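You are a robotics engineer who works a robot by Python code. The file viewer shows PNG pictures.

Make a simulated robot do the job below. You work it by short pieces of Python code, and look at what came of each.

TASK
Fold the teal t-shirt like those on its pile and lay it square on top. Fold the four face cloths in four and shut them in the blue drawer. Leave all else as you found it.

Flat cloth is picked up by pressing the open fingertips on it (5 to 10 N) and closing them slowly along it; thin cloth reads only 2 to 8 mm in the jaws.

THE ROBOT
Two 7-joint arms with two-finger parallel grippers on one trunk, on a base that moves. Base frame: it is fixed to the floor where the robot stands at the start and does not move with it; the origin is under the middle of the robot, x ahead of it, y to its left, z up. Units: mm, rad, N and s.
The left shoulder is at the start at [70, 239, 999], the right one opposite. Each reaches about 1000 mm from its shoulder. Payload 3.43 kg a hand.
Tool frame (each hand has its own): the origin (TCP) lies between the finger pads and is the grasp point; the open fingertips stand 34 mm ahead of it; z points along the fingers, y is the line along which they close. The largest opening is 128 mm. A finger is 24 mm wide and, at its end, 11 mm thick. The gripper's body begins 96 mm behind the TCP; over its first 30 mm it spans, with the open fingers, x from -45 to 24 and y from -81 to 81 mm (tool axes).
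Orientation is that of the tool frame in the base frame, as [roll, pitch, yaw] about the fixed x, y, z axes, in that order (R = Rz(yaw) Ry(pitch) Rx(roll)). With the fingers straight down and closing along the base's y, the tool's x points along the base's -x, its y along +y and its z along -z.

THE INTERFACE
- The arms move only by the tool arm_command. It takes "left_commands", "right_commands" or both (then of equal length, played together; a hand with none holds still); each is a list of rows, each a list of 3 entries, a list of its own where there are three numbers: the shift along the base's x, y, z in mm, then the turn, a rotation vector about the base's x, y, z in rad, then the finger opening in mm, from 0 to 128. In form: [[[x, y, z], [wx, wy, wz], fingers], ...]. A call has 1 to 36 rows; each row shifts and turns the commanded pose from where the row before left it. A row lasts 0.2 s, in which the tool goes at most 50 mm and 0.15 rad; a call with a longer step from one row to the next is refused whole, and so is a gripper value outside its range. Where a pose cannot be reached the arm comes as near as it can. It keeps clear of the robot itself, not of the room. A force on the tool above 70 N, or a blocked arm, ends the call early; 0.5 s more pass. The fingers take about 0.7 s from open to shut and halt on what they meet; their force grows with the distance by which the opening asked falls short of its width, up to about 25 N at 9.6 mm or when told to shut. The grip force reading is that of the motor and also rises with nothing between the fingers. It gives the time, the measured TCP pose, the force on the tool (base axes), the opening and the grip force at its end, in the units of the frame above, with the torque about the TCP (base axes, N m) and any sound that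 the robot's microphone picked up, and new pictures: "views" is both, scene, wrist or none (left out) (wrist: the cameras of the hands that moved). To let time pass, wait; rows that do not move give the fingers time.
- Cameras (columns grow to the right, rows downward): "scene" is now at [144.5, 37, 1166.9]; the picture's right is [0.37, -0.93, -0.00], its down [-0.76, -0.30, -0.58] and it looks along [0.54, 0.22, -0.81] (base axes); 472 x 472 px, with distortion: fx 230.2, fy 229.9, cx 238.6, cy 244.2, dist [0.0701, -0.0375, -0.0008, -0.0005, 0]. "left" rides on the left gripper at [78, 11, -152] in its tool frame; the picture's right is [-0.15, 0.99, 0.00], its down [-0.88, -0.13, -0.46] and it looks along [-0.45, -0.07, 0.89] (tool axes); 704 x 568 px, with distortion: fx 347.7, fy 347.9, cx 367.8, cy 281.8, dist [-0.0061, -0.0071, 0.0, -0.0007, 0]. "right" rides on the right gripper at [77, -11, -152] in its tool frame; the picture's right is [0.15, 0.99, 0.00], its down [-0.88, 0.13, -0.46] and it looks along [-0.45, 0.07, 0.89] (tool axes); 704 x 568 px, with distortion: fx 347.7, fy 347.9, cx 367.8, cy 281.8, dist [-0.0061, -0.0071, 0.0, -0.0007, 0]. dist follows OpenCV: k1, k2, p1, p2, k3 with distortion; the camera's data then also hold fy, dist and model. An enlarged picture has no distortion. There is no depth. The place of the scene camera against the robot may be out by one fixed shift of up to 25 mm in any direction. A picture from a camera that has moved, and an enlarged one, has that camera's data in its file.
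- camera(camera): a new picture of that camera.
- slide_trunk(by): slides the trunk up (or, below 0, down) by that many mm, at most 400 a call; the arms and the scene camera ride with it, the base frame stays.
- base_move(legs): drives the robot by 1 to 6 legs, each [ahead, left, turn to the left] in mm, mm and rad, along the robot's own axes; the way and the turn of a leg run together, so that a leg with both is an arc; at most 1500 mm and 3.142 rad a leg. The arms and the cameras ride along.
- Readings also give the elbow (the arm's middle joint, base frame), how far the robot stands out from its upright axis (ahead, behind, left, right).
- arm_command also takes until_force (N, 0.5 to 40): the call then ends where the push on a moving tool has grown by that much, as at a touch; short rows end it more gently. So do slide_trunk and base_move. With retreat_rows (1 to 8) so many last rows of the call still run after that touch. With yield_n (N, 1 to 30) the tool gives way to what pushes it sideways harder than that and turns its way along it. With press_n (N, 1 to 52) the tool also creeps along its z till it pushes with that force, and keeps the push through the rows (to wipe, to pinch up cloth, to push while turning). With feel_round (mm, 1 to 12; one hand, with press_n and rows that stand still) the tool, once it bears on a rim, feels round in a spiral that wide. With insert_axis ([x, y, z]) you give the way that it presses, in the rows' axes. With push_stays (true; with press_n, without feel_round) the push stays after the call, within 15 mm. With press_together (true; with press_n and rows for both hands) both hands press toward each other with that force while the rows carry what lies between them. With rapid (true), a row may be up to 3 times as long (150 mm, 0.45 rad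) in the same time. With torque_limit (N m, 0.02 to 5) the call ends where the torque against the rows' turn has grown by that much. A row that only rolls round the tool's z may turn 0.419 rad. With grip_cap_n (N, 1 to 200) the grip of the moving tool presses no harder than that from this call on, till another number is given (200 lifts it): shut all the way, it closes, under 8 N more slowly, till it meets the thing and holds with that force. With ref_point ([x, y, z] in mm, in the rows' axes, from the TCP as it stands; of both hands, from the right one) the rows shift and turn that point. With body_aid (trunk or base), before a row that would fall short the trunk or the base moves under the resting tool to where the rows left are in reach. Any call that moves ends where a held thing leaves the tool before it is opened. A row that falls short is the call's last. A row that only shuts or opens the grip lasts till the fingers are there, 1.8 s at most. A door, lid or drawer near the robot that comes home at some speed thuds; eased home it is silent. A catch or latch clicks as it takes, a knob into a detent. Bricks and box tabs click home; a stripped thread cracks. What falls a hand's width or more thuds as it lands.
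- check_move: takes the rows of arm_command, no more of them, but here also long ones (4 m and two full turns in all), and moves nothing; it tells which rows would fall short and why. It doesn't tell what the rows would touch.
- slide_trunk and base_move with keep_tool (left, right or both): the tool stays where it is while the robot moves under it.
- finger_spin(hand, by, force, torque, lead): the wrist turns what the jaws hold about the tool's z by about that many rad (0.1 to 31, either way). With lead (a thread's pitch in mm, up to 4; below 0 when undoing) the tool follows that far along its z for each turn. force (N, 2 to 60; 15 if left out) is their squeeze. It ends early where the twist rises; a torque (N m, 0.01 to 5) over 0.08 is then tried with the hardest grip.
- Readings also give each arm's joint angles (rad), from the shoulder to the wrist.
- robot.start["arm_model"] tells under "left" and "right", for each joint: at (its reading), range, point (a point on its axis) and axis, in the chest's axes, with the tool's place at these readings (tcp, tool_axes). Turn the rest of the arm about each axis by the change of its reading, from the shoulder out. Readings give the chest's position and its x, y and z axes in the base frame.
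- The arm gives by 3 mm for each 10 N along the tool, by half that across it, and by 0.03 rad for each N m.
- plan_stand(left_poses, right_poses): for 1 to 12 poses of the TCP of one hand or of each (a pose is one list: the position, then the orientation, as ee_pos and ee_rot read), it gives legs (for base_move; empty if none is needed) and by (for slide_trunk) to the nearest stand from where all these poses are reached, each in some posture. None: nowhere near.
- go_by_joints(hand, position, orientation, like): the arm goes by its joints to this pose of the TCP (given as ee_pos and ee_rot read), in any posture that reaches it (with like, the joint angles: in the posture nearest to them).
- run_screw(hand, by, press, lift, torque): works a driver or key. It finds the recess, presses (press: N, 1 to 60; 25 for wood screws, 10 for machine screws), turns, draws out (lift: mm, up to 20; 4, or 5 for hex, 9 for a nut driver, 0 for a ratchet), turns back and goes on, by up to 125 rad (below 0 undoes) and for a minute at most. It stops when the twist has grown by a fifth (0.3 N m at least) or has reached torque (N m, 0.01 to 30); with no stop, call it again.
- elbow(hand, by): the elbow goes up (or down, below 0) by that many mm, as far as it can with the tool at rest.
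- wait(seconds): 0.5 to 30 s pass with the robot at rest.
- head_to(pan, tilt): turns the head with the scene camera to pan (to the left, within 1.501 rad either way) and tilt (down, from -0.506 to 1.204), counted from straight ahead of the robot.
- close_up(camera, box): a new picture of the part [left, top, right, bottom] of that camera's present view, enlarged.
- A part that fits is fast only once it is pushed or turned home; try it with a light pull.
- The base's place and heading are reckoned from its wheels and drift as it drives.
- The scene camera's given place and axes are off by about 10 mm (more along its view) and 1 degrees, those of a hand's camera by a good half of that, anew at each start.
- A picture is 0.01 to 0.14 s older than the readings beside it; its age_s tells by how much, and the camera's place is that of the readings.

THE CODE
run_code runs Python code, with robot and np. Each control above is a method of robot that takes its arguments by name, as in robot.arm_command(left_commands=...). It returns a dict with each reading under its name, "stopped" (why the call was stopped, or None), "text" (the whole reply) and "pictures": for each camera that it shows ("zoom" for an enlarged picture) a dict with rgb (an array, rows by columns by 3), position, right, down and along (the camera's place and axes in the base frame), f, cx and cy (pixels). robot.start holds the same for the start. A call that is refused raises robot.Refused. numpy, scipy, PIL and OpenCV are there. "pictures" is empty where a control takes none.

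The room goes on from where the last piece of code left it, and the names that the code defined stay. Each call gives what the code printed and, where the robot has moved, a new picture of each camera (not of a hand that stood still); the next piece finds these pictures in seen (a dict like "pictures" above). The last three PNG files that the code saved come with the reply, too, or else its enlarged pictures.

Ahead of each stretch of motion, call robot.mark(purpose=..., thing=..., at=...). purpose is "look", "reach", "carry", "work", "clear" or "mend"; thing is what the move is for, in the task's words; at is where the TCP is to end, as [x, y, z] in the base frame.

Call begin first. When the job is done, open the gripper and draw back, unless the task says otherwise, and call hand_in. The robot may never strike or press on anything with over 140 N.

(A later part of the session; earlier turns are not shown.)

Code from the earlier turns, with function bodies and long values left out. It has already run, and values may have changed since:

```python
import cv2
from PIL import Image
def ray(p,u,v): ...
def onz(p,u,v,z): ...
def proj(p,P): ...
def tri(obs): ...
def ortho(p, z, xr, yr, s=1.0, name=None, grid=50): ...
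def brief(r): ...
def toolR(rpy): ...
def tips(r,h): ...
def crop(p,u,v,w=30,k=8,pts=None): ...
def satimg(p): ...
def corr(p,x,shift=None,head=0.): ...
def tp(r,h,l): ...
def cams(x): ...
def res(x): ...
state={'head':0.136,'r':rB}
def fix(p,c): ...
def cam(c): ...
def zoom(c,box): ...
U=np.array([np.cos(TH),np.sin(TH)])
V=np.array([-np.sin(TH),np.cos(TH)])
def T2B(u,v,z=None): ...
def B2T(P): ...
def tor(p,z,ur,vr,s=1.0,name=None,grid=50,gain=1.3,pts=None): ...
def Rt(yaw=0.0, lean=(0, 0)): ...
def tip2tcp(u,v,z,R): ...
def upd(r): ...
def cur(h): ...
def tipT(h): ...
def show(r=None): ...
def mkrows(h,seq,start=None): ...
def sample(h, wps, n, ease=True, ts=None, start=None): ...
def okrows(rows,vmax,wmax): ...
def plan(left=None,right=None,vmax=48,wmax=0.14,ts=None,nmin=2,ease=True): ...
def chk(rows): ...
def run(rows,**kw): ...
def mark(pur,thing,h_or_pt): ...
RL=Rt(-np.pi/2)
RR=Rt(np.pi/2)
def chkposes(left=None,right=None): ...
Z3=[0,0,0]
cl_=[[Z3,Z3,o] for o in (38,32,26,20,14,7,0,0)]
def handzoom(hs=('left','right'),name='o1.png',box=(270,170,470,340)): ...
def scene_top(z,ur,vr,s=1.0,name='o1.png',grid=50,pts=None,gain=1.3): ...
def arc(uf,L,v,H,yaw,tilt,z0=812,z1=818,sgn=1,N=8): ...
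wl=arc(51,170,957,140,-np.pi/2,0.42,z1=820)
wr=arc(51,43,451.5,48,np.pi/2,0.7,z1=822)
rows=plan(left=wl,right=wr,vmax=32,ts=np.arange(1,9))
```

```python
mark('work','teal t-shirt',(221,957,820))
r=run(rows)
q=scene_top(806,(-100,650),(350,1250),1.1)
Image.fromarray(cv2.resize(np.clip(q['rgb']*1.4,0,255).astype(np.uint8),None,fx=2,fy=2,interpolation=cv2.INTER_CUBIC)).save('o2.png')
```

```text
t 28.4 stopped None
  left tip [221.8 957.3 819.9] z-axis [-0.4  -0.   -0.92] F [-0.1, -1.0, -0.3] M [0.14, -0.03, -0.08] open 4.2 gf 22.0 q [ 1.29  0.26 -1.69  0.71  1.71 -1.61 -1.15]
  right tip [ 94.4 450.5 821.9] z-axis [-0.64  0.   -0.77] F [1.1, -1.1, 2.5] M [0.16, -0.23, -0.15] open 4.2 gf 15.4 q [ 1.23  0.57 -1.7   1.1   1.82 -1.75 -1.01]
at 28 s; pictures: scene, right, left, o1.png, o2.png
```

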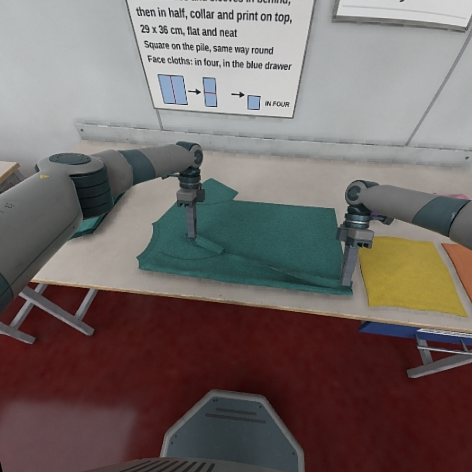

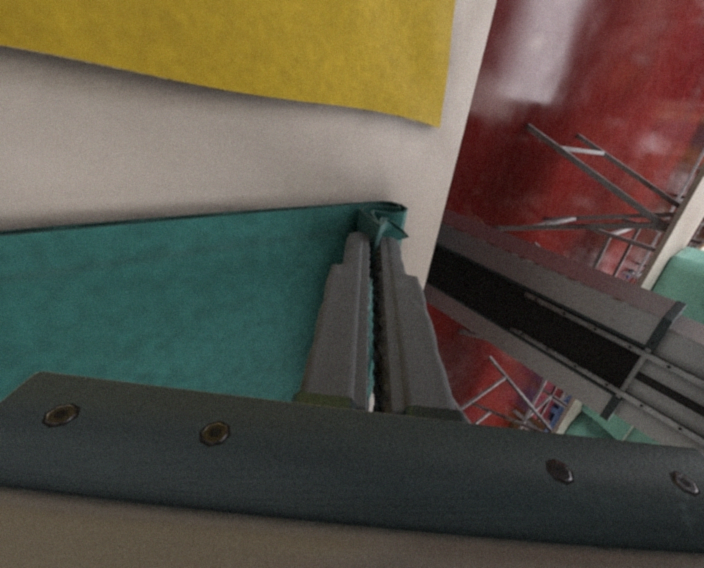

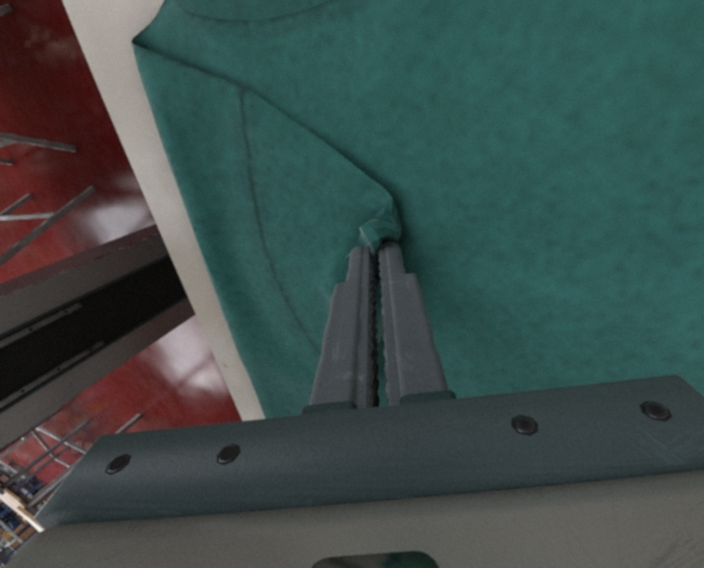

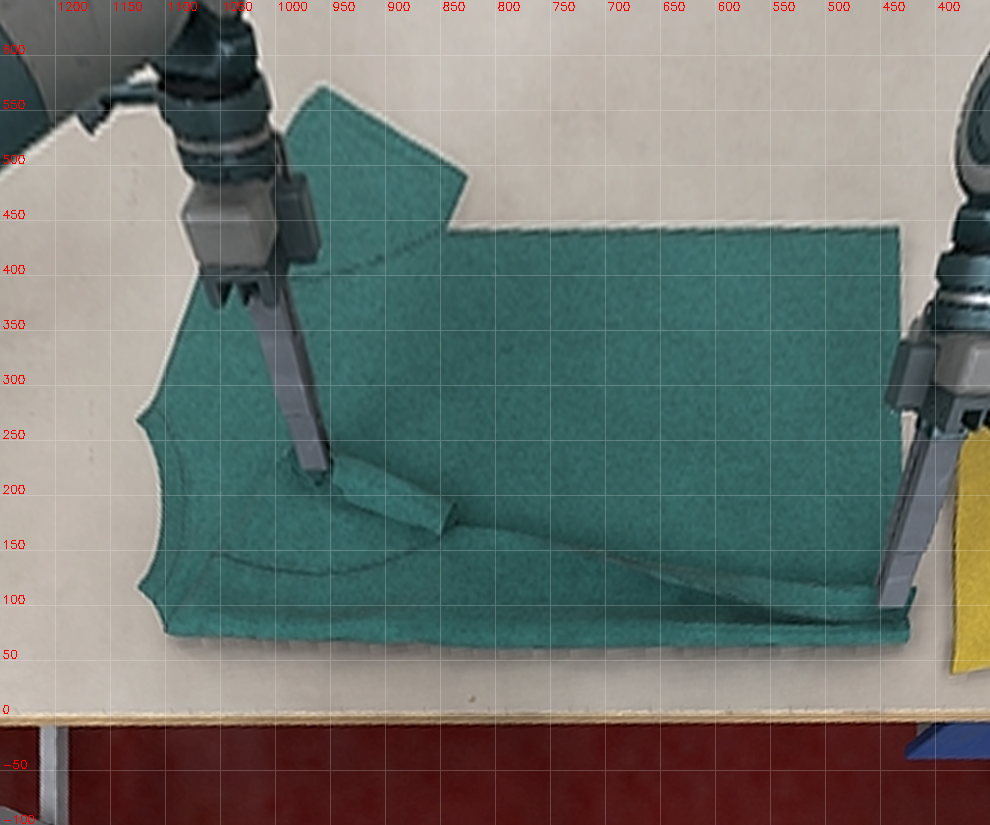

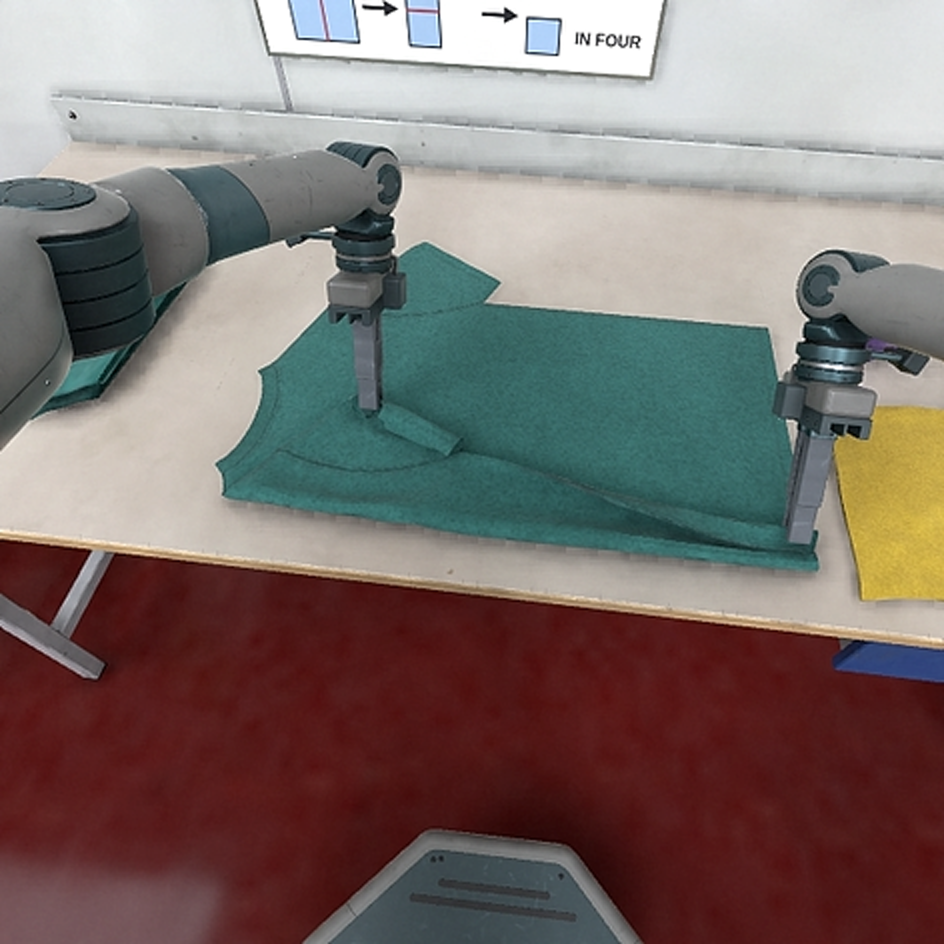

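```python
RLt=Rt(-np.pi/2,(-0.42,0));RRt=Rt(np.pi/2,(-0.7,0))
mark('work','teal t-shirt',(200,957,820))
r=run(plan(left=[((200,957,820),RLt,0)],right=[((84,451,822),RRt,0)],vmax=9))
mark('clear','teal t-shirt',(250,957,900))
rows=plan(left=[((202,957,824),RLt,22),((222,957,850),RLt,36),((250,957,900),Rt(-np.pi/2,(-0.1,0)),44)],right=[((87,451,826),RRt,22),((112,451,850),RRt,36),((160,451,900),Rt(np.pi/2,(-0.3,0)),44)],ts=[1,2,3],vmax=22,ease=False)
r=run(rows)
q=scene_top(806,(-100,650),(350,1250),1.1)
def big(q,name='o2.png',k=2,g=1.4): Image.fromarray(cv2.resize(np.clip(q['rgb']*g,0,255).astype(np.uint8),None,fx=k,fy=k,interpolation=cv2.INTER_CUBIC)).save(name)
big(q)
```

```text
t 29.6 stopped None
  left tip [200.  957.1 819.8] z-axis [-0.41  0.   -0.91] F [0.3, -0.8, -0.5] M [0.15, 0.02, -0.09] open 4.2 gf 21.6 q [ 1.31  0.32 -1.73  0.85  1.74 -1.59 -1.07]
  right tip [ 83.7 450.9 821.5] z-axis [-0.64  0.   -0.77] F [1.1, -0.8, 2.5] M [0.14, -0.2, -0.12] open 4.2 gf 15.1 q [ 1.23  0.59 -1.7   1.16  1.82 -1.74 -0.98]
t 32.5 stopped None
  left tip [249.6 957.1 900.3] z-axis [-0.1 -0.  -1. ] F [-0.3, -0.2, 0.1] M [0.04, -0.07, -0.02] open 44.1 gf 0.1 q [ 1.46  0.48 -1.72  1.24  1.61 -1.42 -0.84]
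  right tip [160.3 451.9 900.1] z-axis [-0.29 -0.01 -0.96] F [0.4, -0.2, 0.5] M [0.01, -0.01, 0.0] open 45.1 gf 0.1 q [ 1.41  0.72 -1.68  1.45  1.67 -1.56 -0.83]
at 33 s; pictures: scene, right, left, o1.png, o2.png
```

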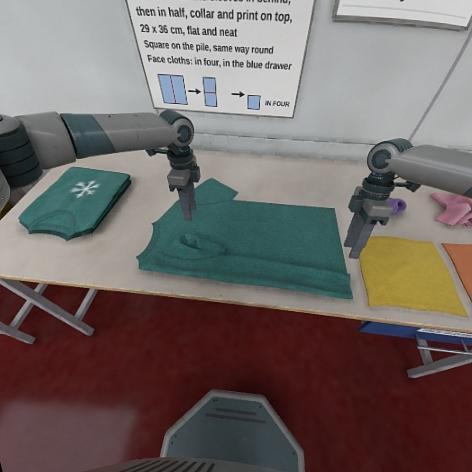

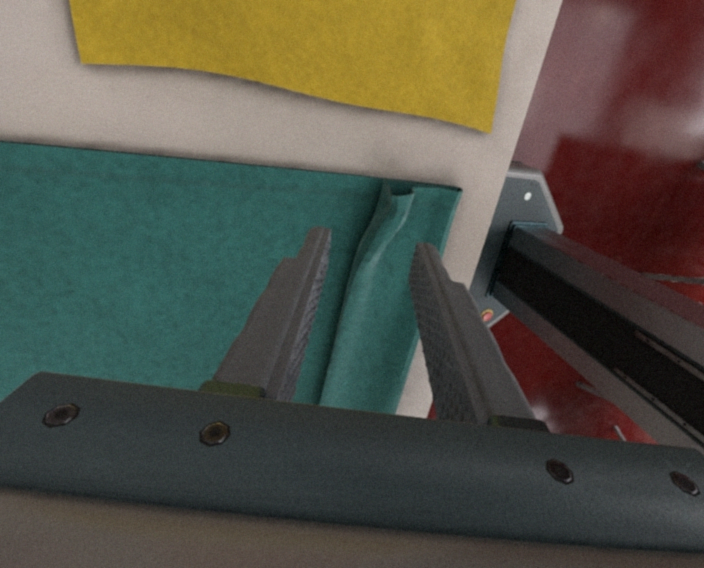

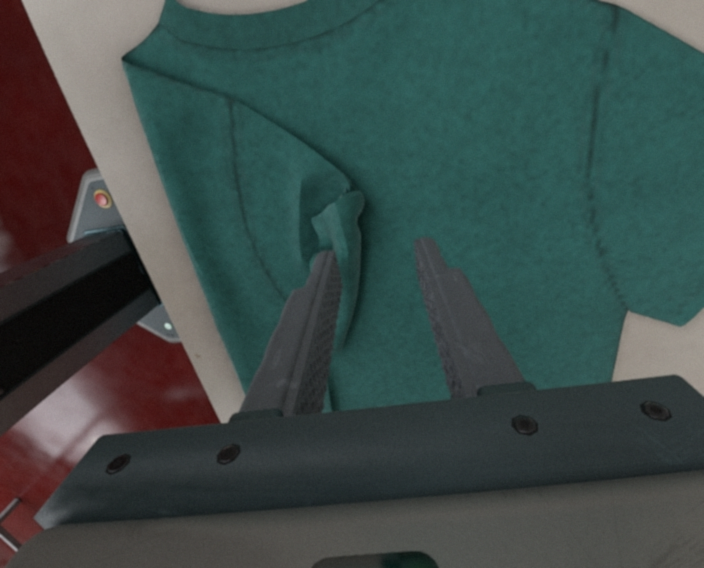

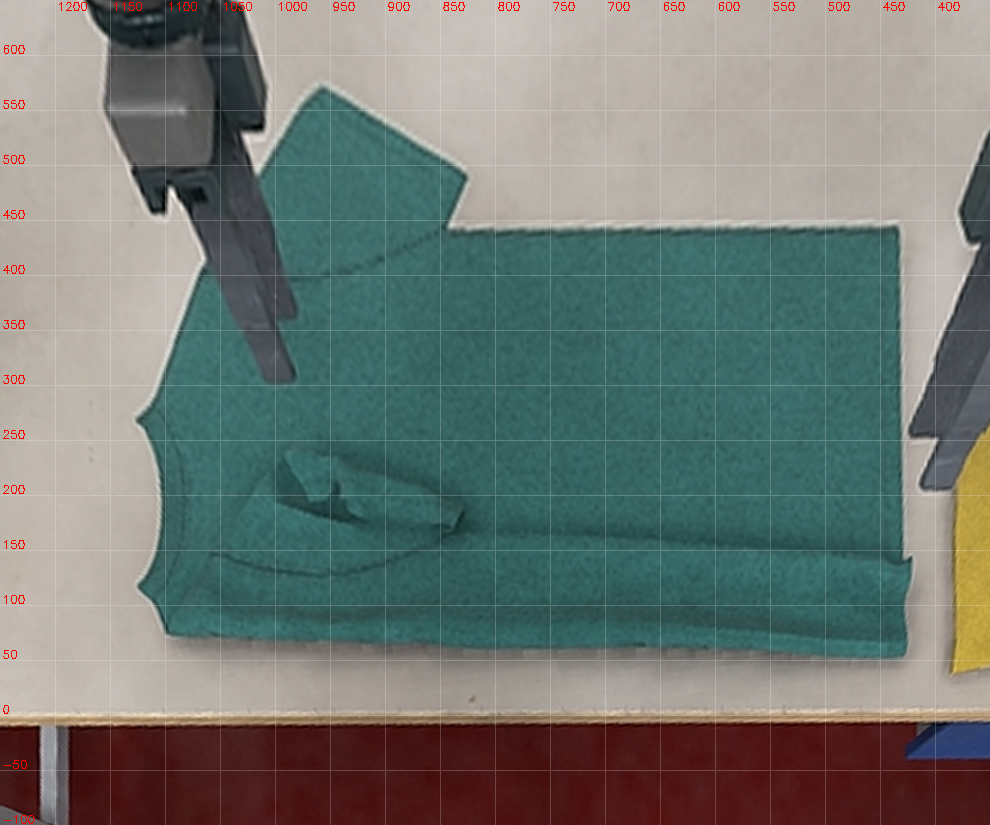

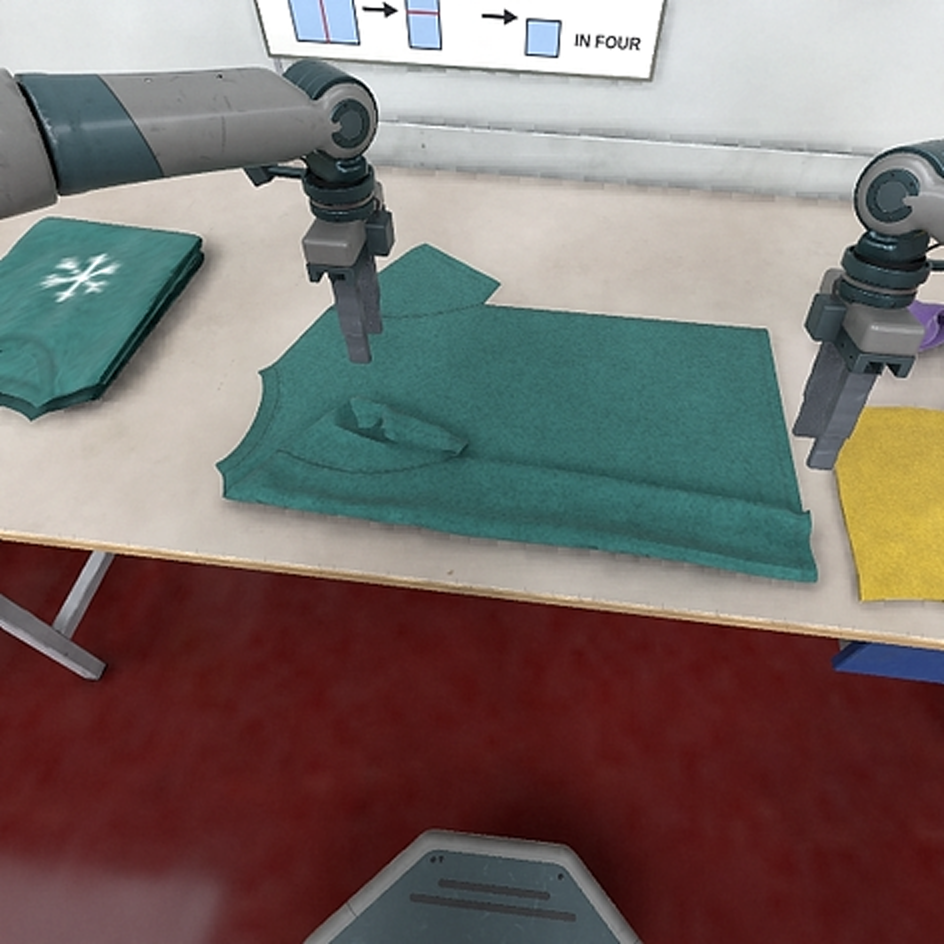

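```python
a=zoom('left',(250,150,420,370));b=zoom('right',(320,150,490,300));c=zoom('scene',(165,205,245,285))
big(a,'o1.png',1.5,1.7);big(b,'o2.png',1.3,1.7);big(c,'o3.png',2,1.7)
```

```text
at 33 s; pictures: o1.png, o2.png, o3.png
```

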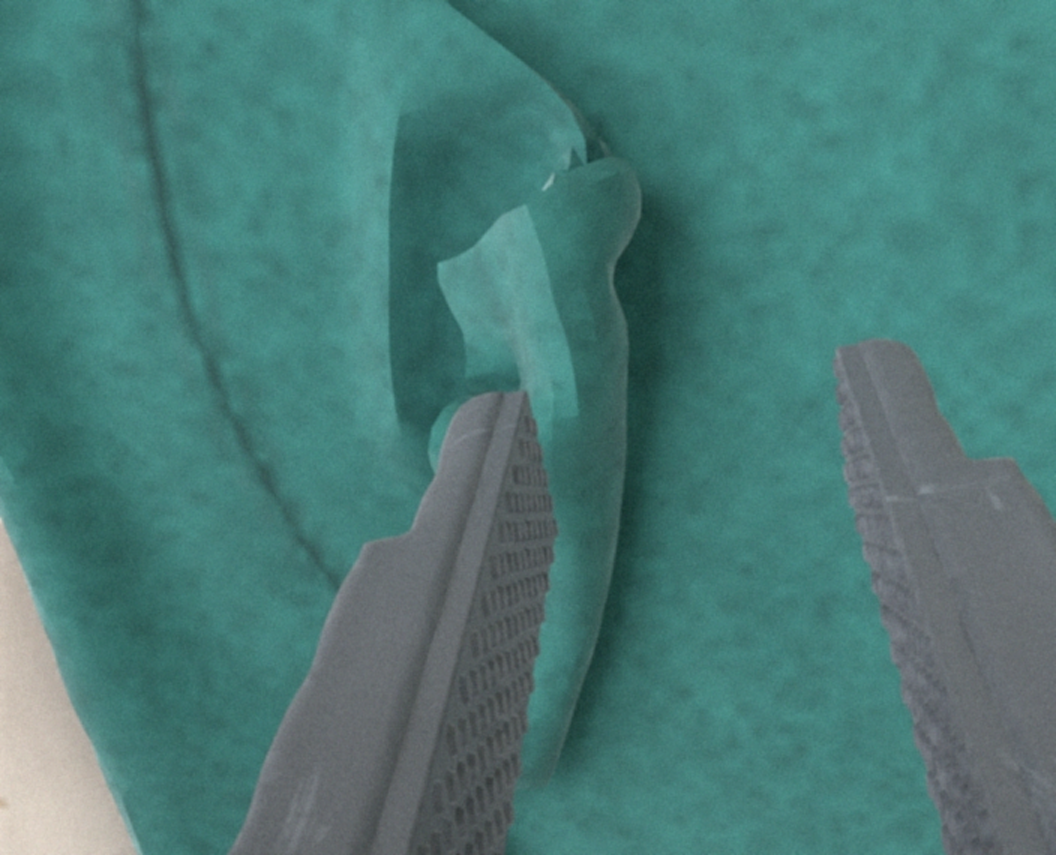

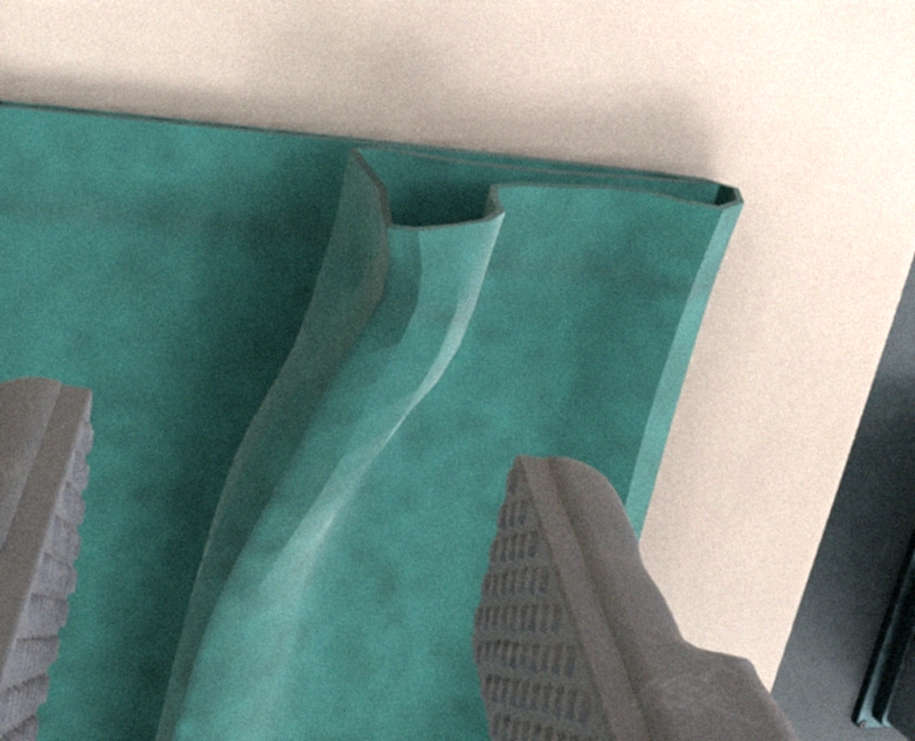

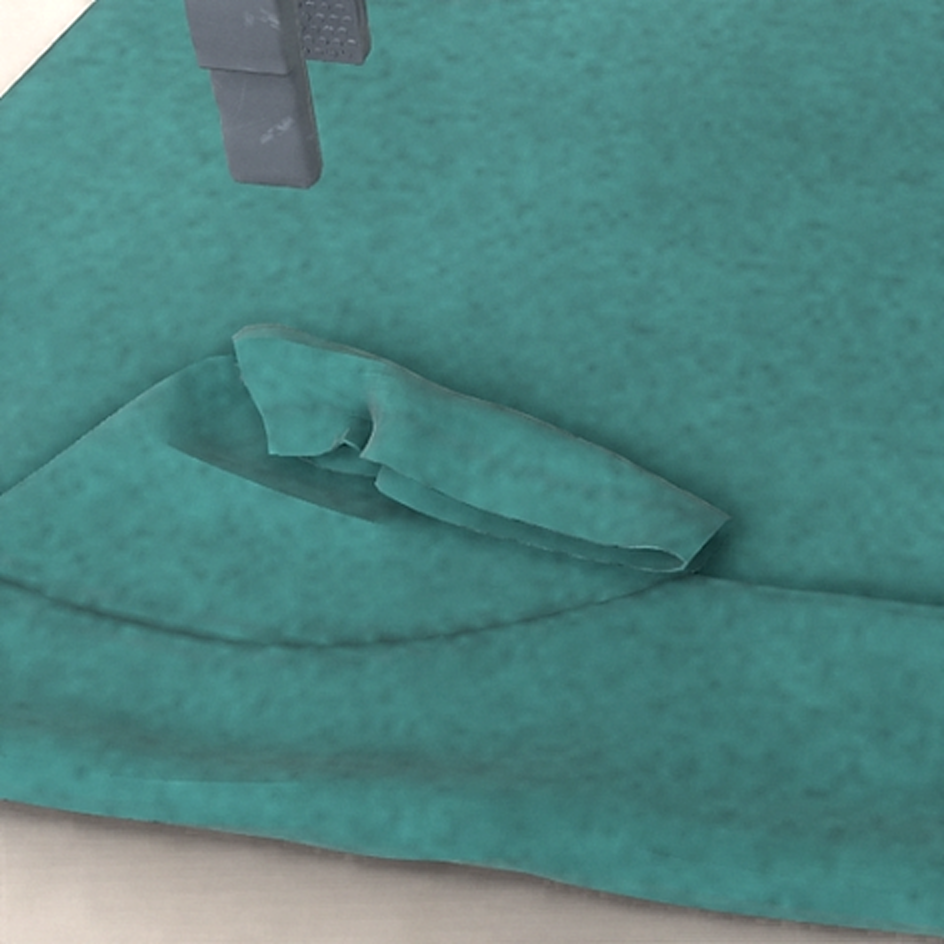

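```python
def T3(obs_):
    P,e=tri(obs_);return B2T(P).round(1),e
print('tip',T3([(a,440/1.5,262/1.5),(c,270/2,455/2)]))
print('roll end',T3([(a,610/1.5,158/1.5),(c,240/2,330/2)]))
print('ridge end',T3([(a,398/1.5,118/1.5),(c,170/2,443/2)]))
print('ridge end2',T3([(a,398/1.5,425/1.5),(c,378/2,521/2)]))
for z in (804,810,820):
    print(z,[B2T(onz(b,u/1.3,v/1.3,z)).round(0) for u,v in [(355,150),(388,225),(503,213),(495,186),(742,200),(200,122)]])
cr=cam('right');cl=cam('left')
# trunk column front, for how near the robot may stand
print(state['r']['robot x, y, heading'])
```

```text
tip (array([189.8, 965.4, 810.9]), [0.3, 0.3])
roll end (array([230.5, 983.9, 817.9]), [0.6, 0.6])
ridge end (array([188.8, 995.7, 812.8]), [0.1, 0.1])
ridge end2 (array([171.1, 928.8, 809.3]), [0.0, 0.0])
804 [array([123., 428., 804.]), array([115., 440., 804.]), array([ 95., 436., 804.]), array([ 98., 432., 804.]), array([ 51., 430., 804.]), array([149., 427., 804.])]
810 [array([125., 427., 810.]), array([118., 438., 810.]), array([ 98., 435., 810.]), array([101., 431., 810.]), array([ 55., 429., 810.]), array([151., 426., 810.])]
820 [array([129., 425., 820.]), array([122., 436., 820.]), array([103., 433., 820.]), array([105., 429., 820.]), array([ 61., 427., 820.]), array([153., 424., 820.])]
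[-54.0, 731.2, 0.136]
at 33 s; pictures: none, as the robot has not moved
```

```python
RLs=Rt(-np.pi/2,(-0.12,0));RRs=Rt(np.pi/2,(-0.12,0))
mark('work','teal t-shirt',(290,940,808))
rows=plan(left=[((160,948,850),RLs,8),((142,948,809.5),RLs,8)],right=[((85,455,850),RRs,8),((70,455,810),RRs,8)],vmax=36)
r=run(rows)
rows=plan(left=[((200,946,809),RLs,8),((275,940,809),RLs,8),((300,945,870),RL,20)],right=[((110,455,809),RRs,8),((160,455,809),RRs,8),((185,453,870),RR,20)],vmax=18,ts=[1,2,2.8],ease=False)
r=run(rows)
q=scene_top(806,(-50,600),(350,1250),1.1)
big(zoom('scene',(130,170,370,330)),'o2.png',2.2,1.6)
```

```text
t 34.8 stopped None
  left tip [141.  947.8 809.9] z-axis [-0.12 -0.   -0.99] F [0.3, -0.8, -0.2] M [0.17, 0.04, -0.01] open 8.0 gf 0.0 q [ 1.33  0.59 -1.79  1.57  1.46 -1.29 -0.59]
  right tip [ 69.5 454.6 810.4] z-axis [-0.12  0.   -0.99] F [0.8, 0.1, 1.0] M [-0.03, 0.09, -0.01] open 1.5 gf 0.1 q [ 1.24  0.88 -1.73  1.85  1.35 -1.31 -0.54]
t 39.3 stopped None
  left tip [300.7 945.  869.4] z-axis [ 0.  0. -1.] F [0.1, 0.0, 0.1] M [-0.01, 0.02, 0.0] open 21.0 gf 0.0 q [ 1.41  0.4  -1.73  1.07  1.54 -1.31 -0.9 ]
  right tip [185.2 453.1 869.6] z-axis [ 0.  0. -1.] F [0.4, 0.1, 0.1] M [-0.05, 0.06, -0.04] open 21.0 gf 0.1 q [ 1.37  0.8  -1.68  1.65  1.4  -1.32 -0.67]
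at 39 s; pictures: scene, right, left, o1.png, o2.png
```

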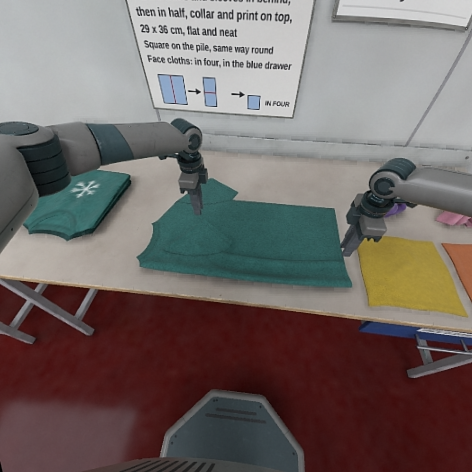

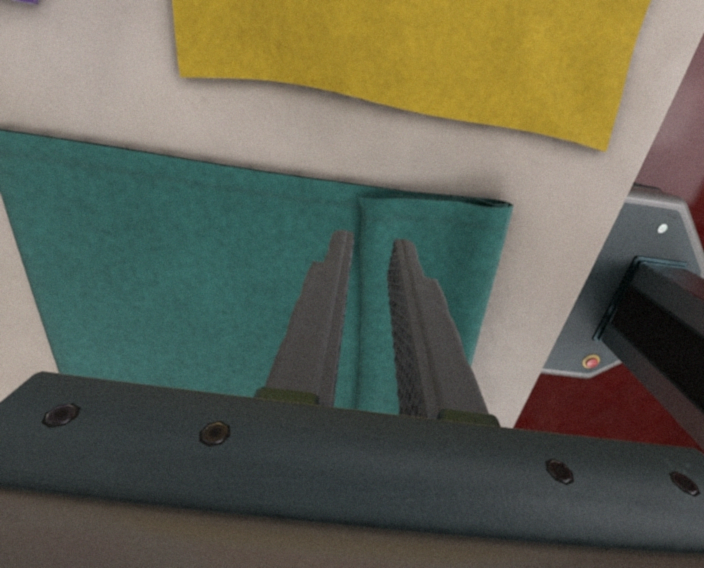

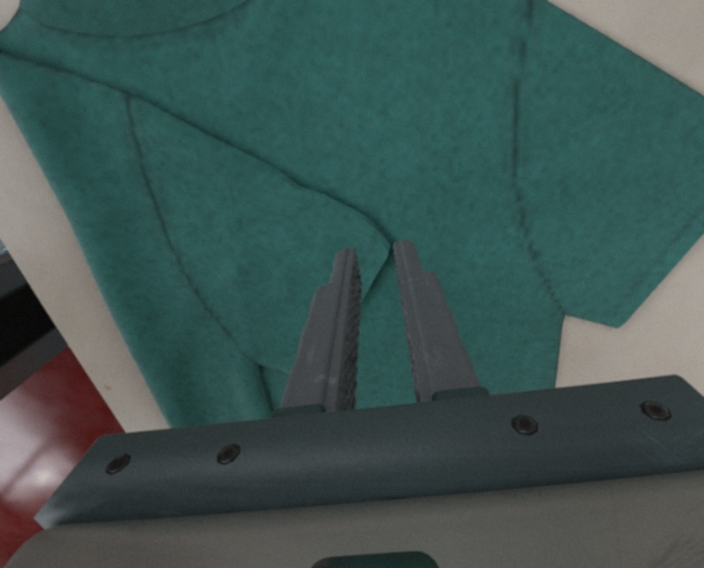

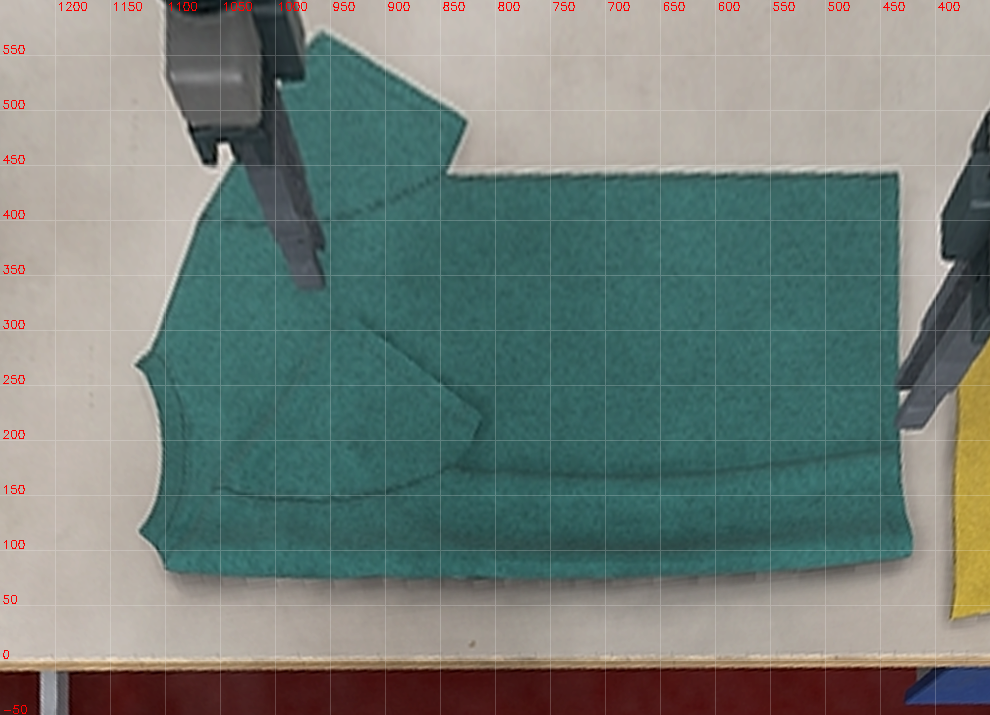

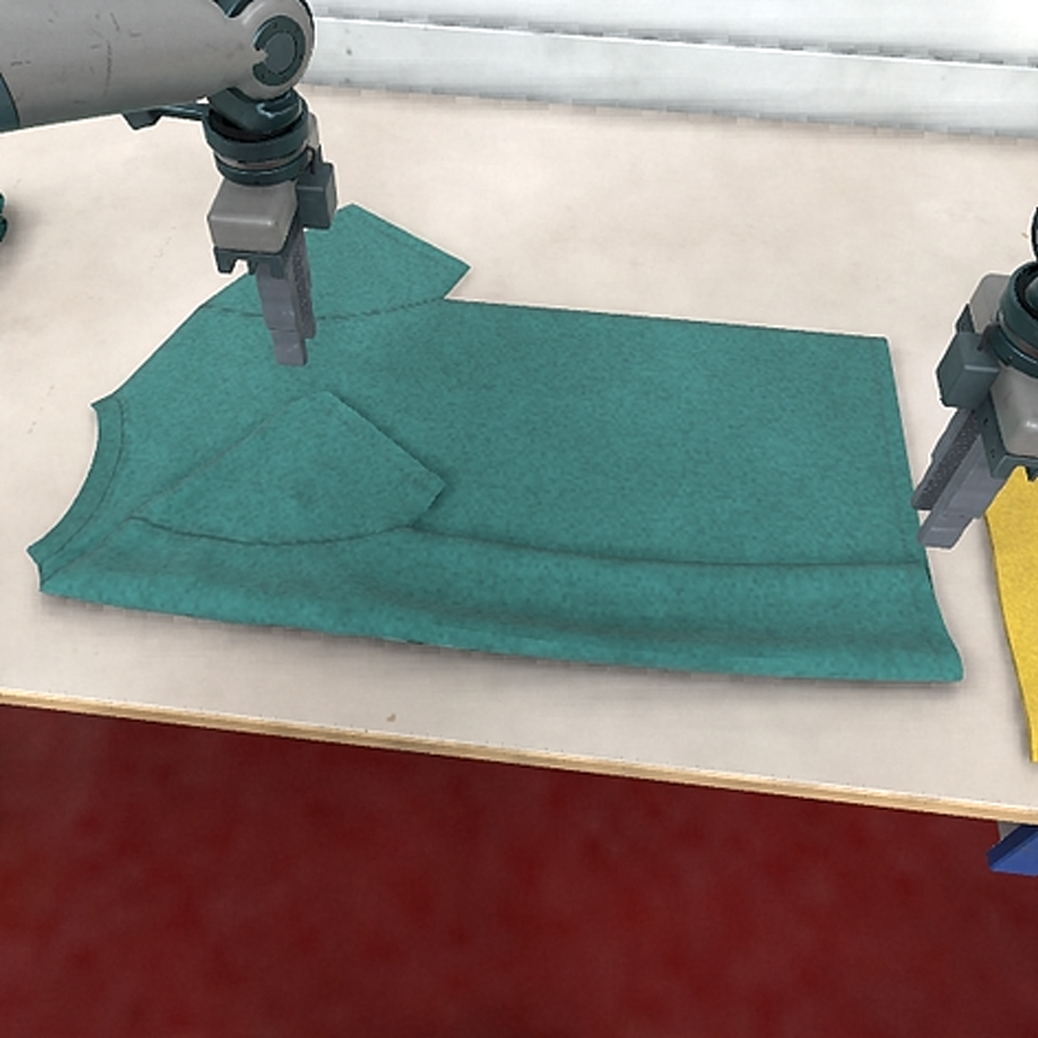

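```python
b=zoom('right',(330,150,540,290));c=zoom('scene',(315,240,375,300))
big(b,'o1.png',1.3,1.7);big(c,'o2.png',2,1.7)
tor(cam('right'),806,(20,320),(380,760),2.4,'o3.png',20,1.7);
```

```text
at 39 s; pictures: o1.png, o2.png, o3.png
```

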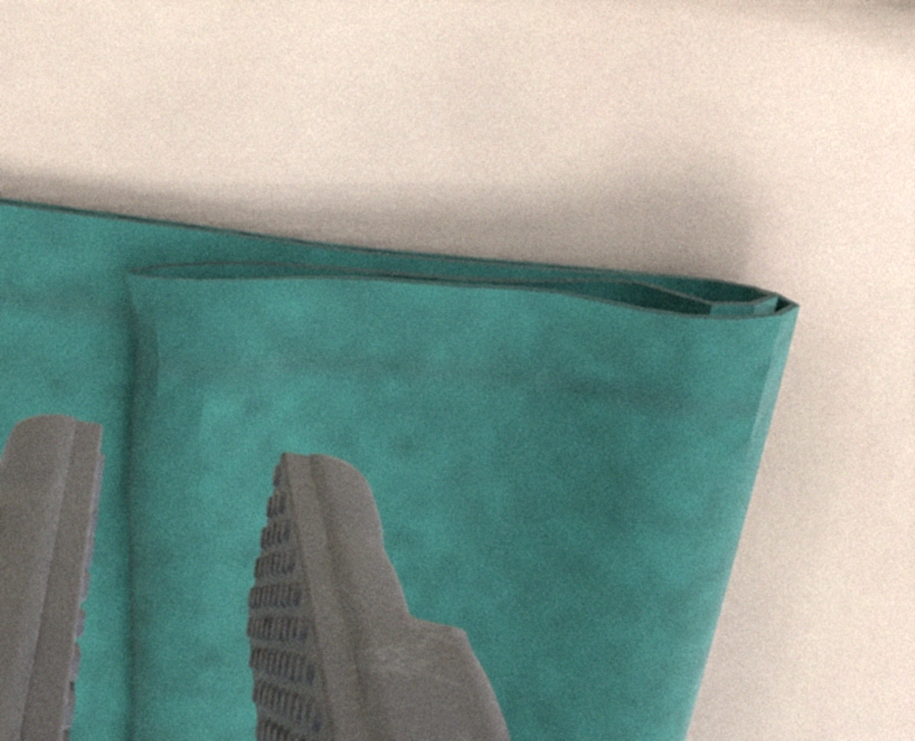

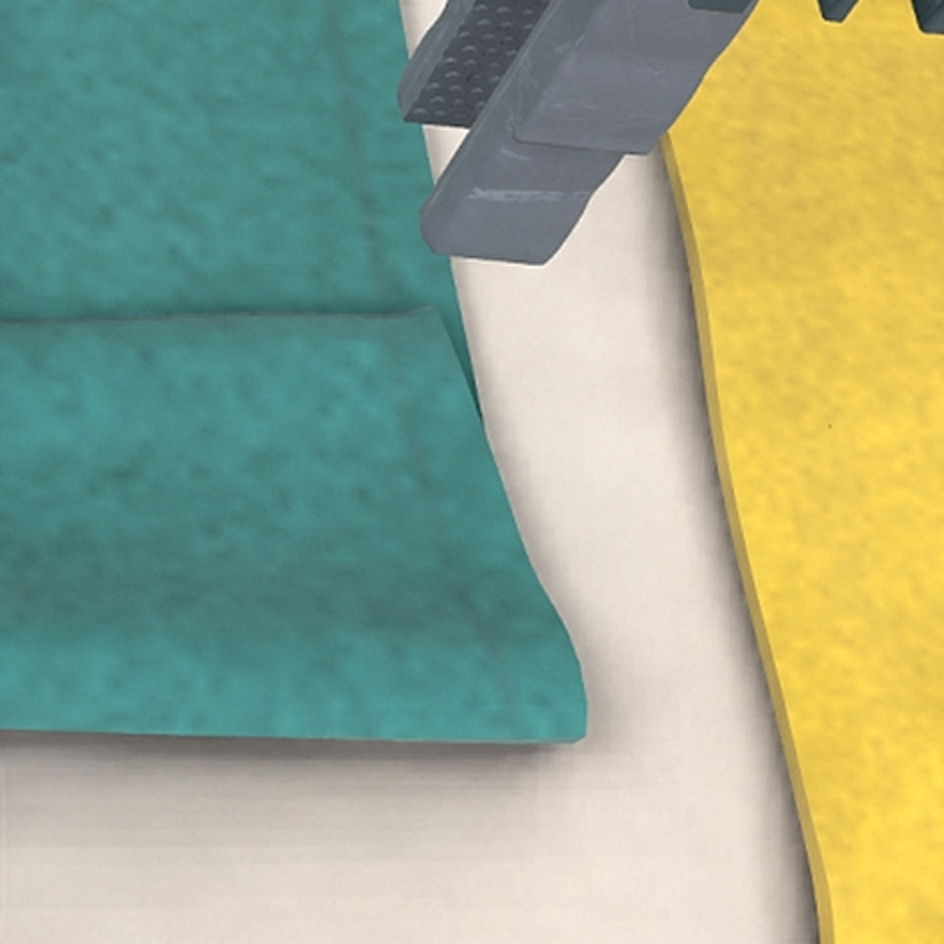

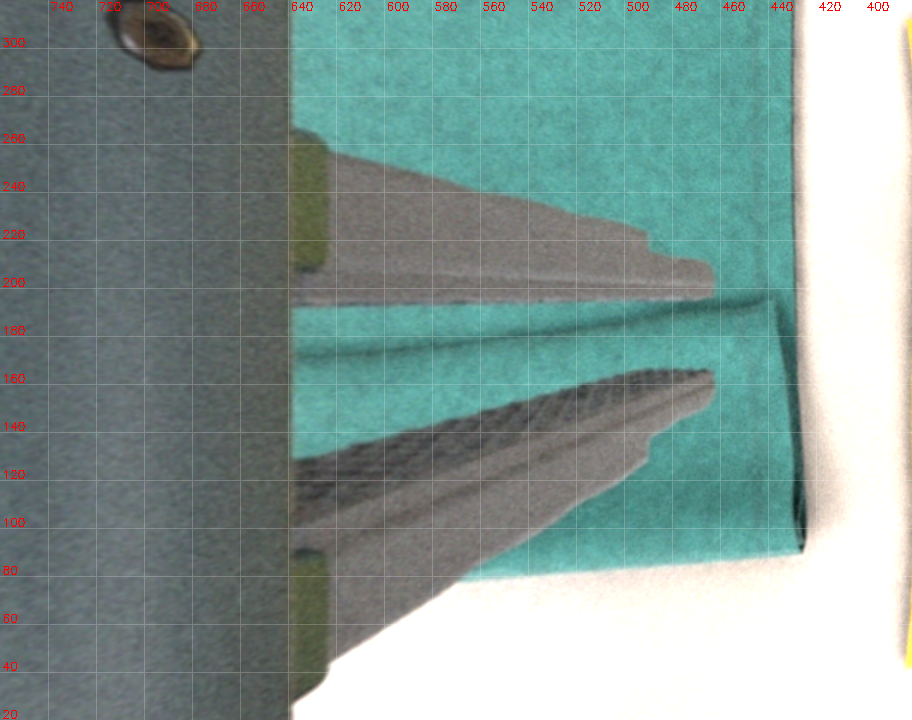

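```python
def dT(du,dv,dz=0): return [float(a) for a in np.append(U*du+V*dv,dz)]
mark('mend','teal t-shirt',(130,960,805))
rows=plan(left=[((185,960,850),RL,21),((165,960,814),RL,21)],right=[((170,465,845),RR,21),((163,468,814),RR,21)],vmax=36)
r=run(rows)
st=[[Z3,Z3,21]]*4
r=run({'left':st+[[dT(-34/6,0),Z3,21]]*6,'right':st+[[dT(-46/6,0),Z3,21]]*6},press_n=2)
q=scene_top(806,(-50,600),(350,1250),1.1)
```

```text
t 41.1 stopped None
  left tip [164.4 960.2 814.6] z-axis [ 0.  0. -1.] F [0.0, -0.1, 0.9] M [0.01, 0.01, 0.01] open 21.0 gf 0.1 q [ 1.35  0.63 -1.82  1.62  1.36 -1.21 -0.54]
  right tip [162.7 468.3 814.5] z-axis [-0.01 -0.   -1.  ] F [0.2, 0.0, 0.7] M [-0.02, 0.0, -0.01] open 21.0 gf 0.0 q [ 1.28  0.78 -1.71  1.66  1.32 -1.26 -0.62]
t 43.7 stopped None
  left tip [130.2 960.1 808.4] z-axis [ 0.  0. -1.] F [0.2, -0.2, 0.1] M [0.04, 0.0, 0.0] open 21.0 gf 0.0 q [ 1.34  0.67 -1.83  1.73  1.3  -1.21 -0.46]
  right tip [117.2 467.6 808. ] z-axis [-0. -0. -1.] F [0.6, 0.3, 0.2] M [-0.03, 0.04, -0.02] open 21.0 gf 0.0 q [ 1.25  0.84 -1.72  1.8   1.25 -1.25 -0.52]
at 44 s; pictures: scene, right, left, o1.png
```

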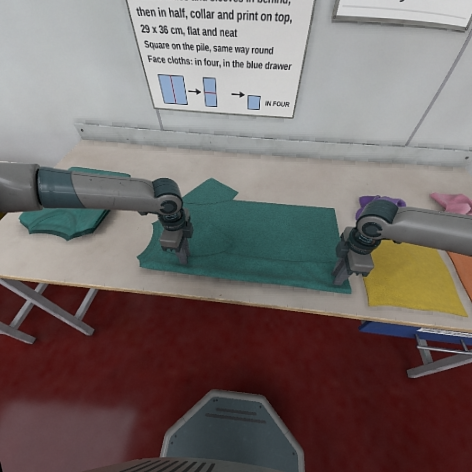

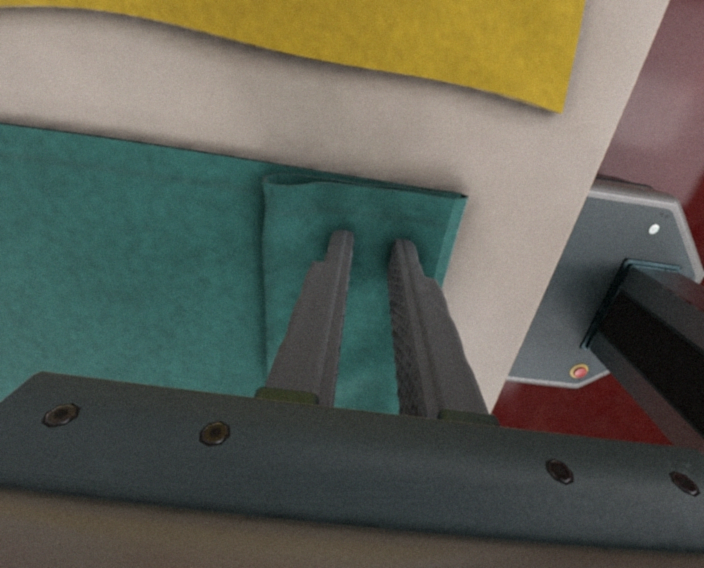

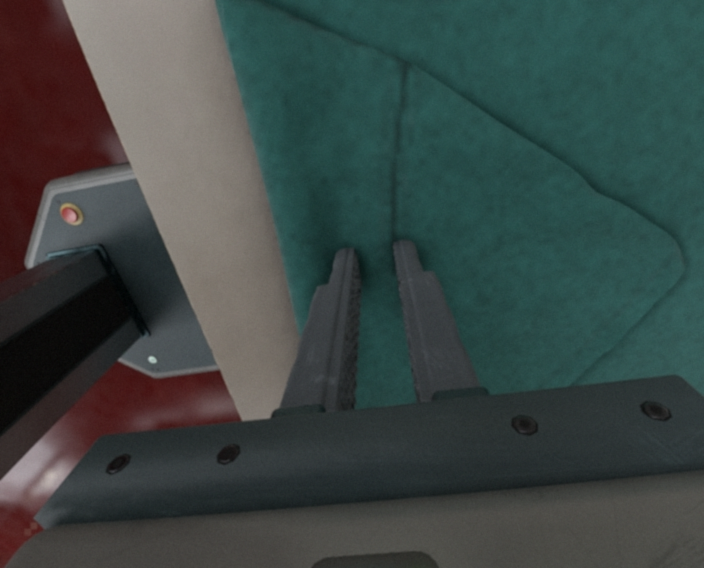

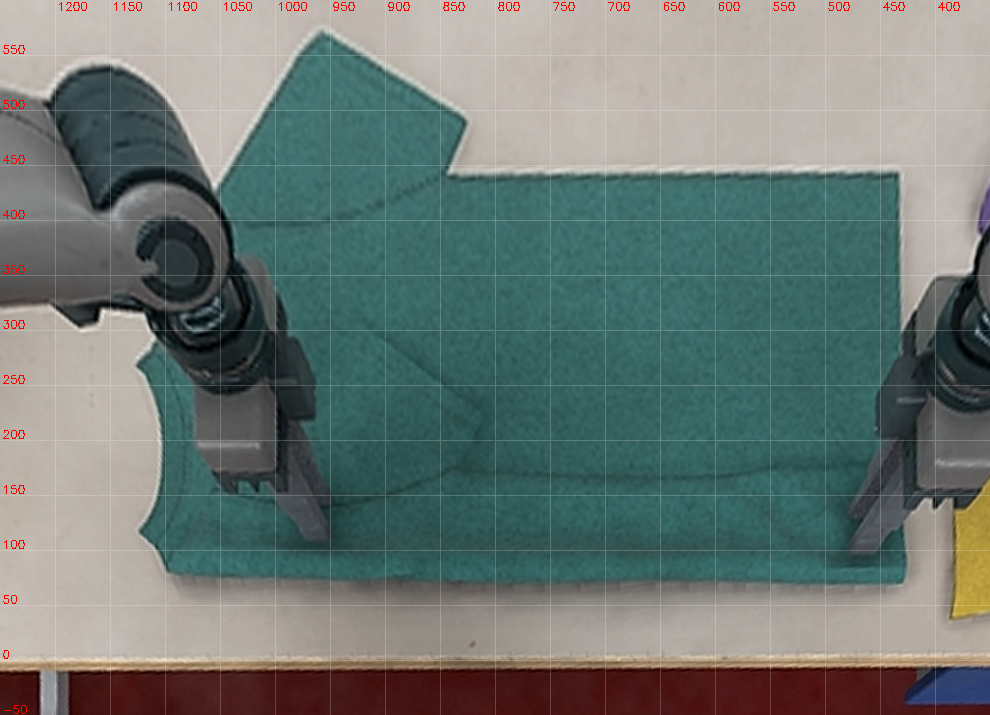

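```python
mark('mend','teal t-shirt',(100,960,805))
st=[[[0,0,-3.2],Z3,21],[Z3,Z3,21]]
r=run({'left':st+[[dT(-32/5,0),Z3,21]]*5,'right':st+[[dT(-26/5,0),Z3,21]]*5})
q=scene_top(806,(-50,600),(350,1250),1.1)
```

```text
t 45.7 stopped None
  left tip [ 98.6 960.4 805.6] z-axis [ 0.  0. -1.] F [1.1, -0.2, 1.0] M [0.02, -0.01, 0.0] open 21.0 gf 0.1 q [ 1.32  0.71 -1.84  1.83  1.25 -1.22 -0.38]
  right tip [ 91.3 467.9 805.5] z-axis [-0. -0. -1.] F [1.5, 0.4, 2.8] M [-0.04, -0.01, -0.02] open 21.0 gf 0.2 q [ 1.23  0.87 -1.72  1.88  1.22 -1.26 -0.46]
at 46 s; pictures: scene, right, left, o1.png
```

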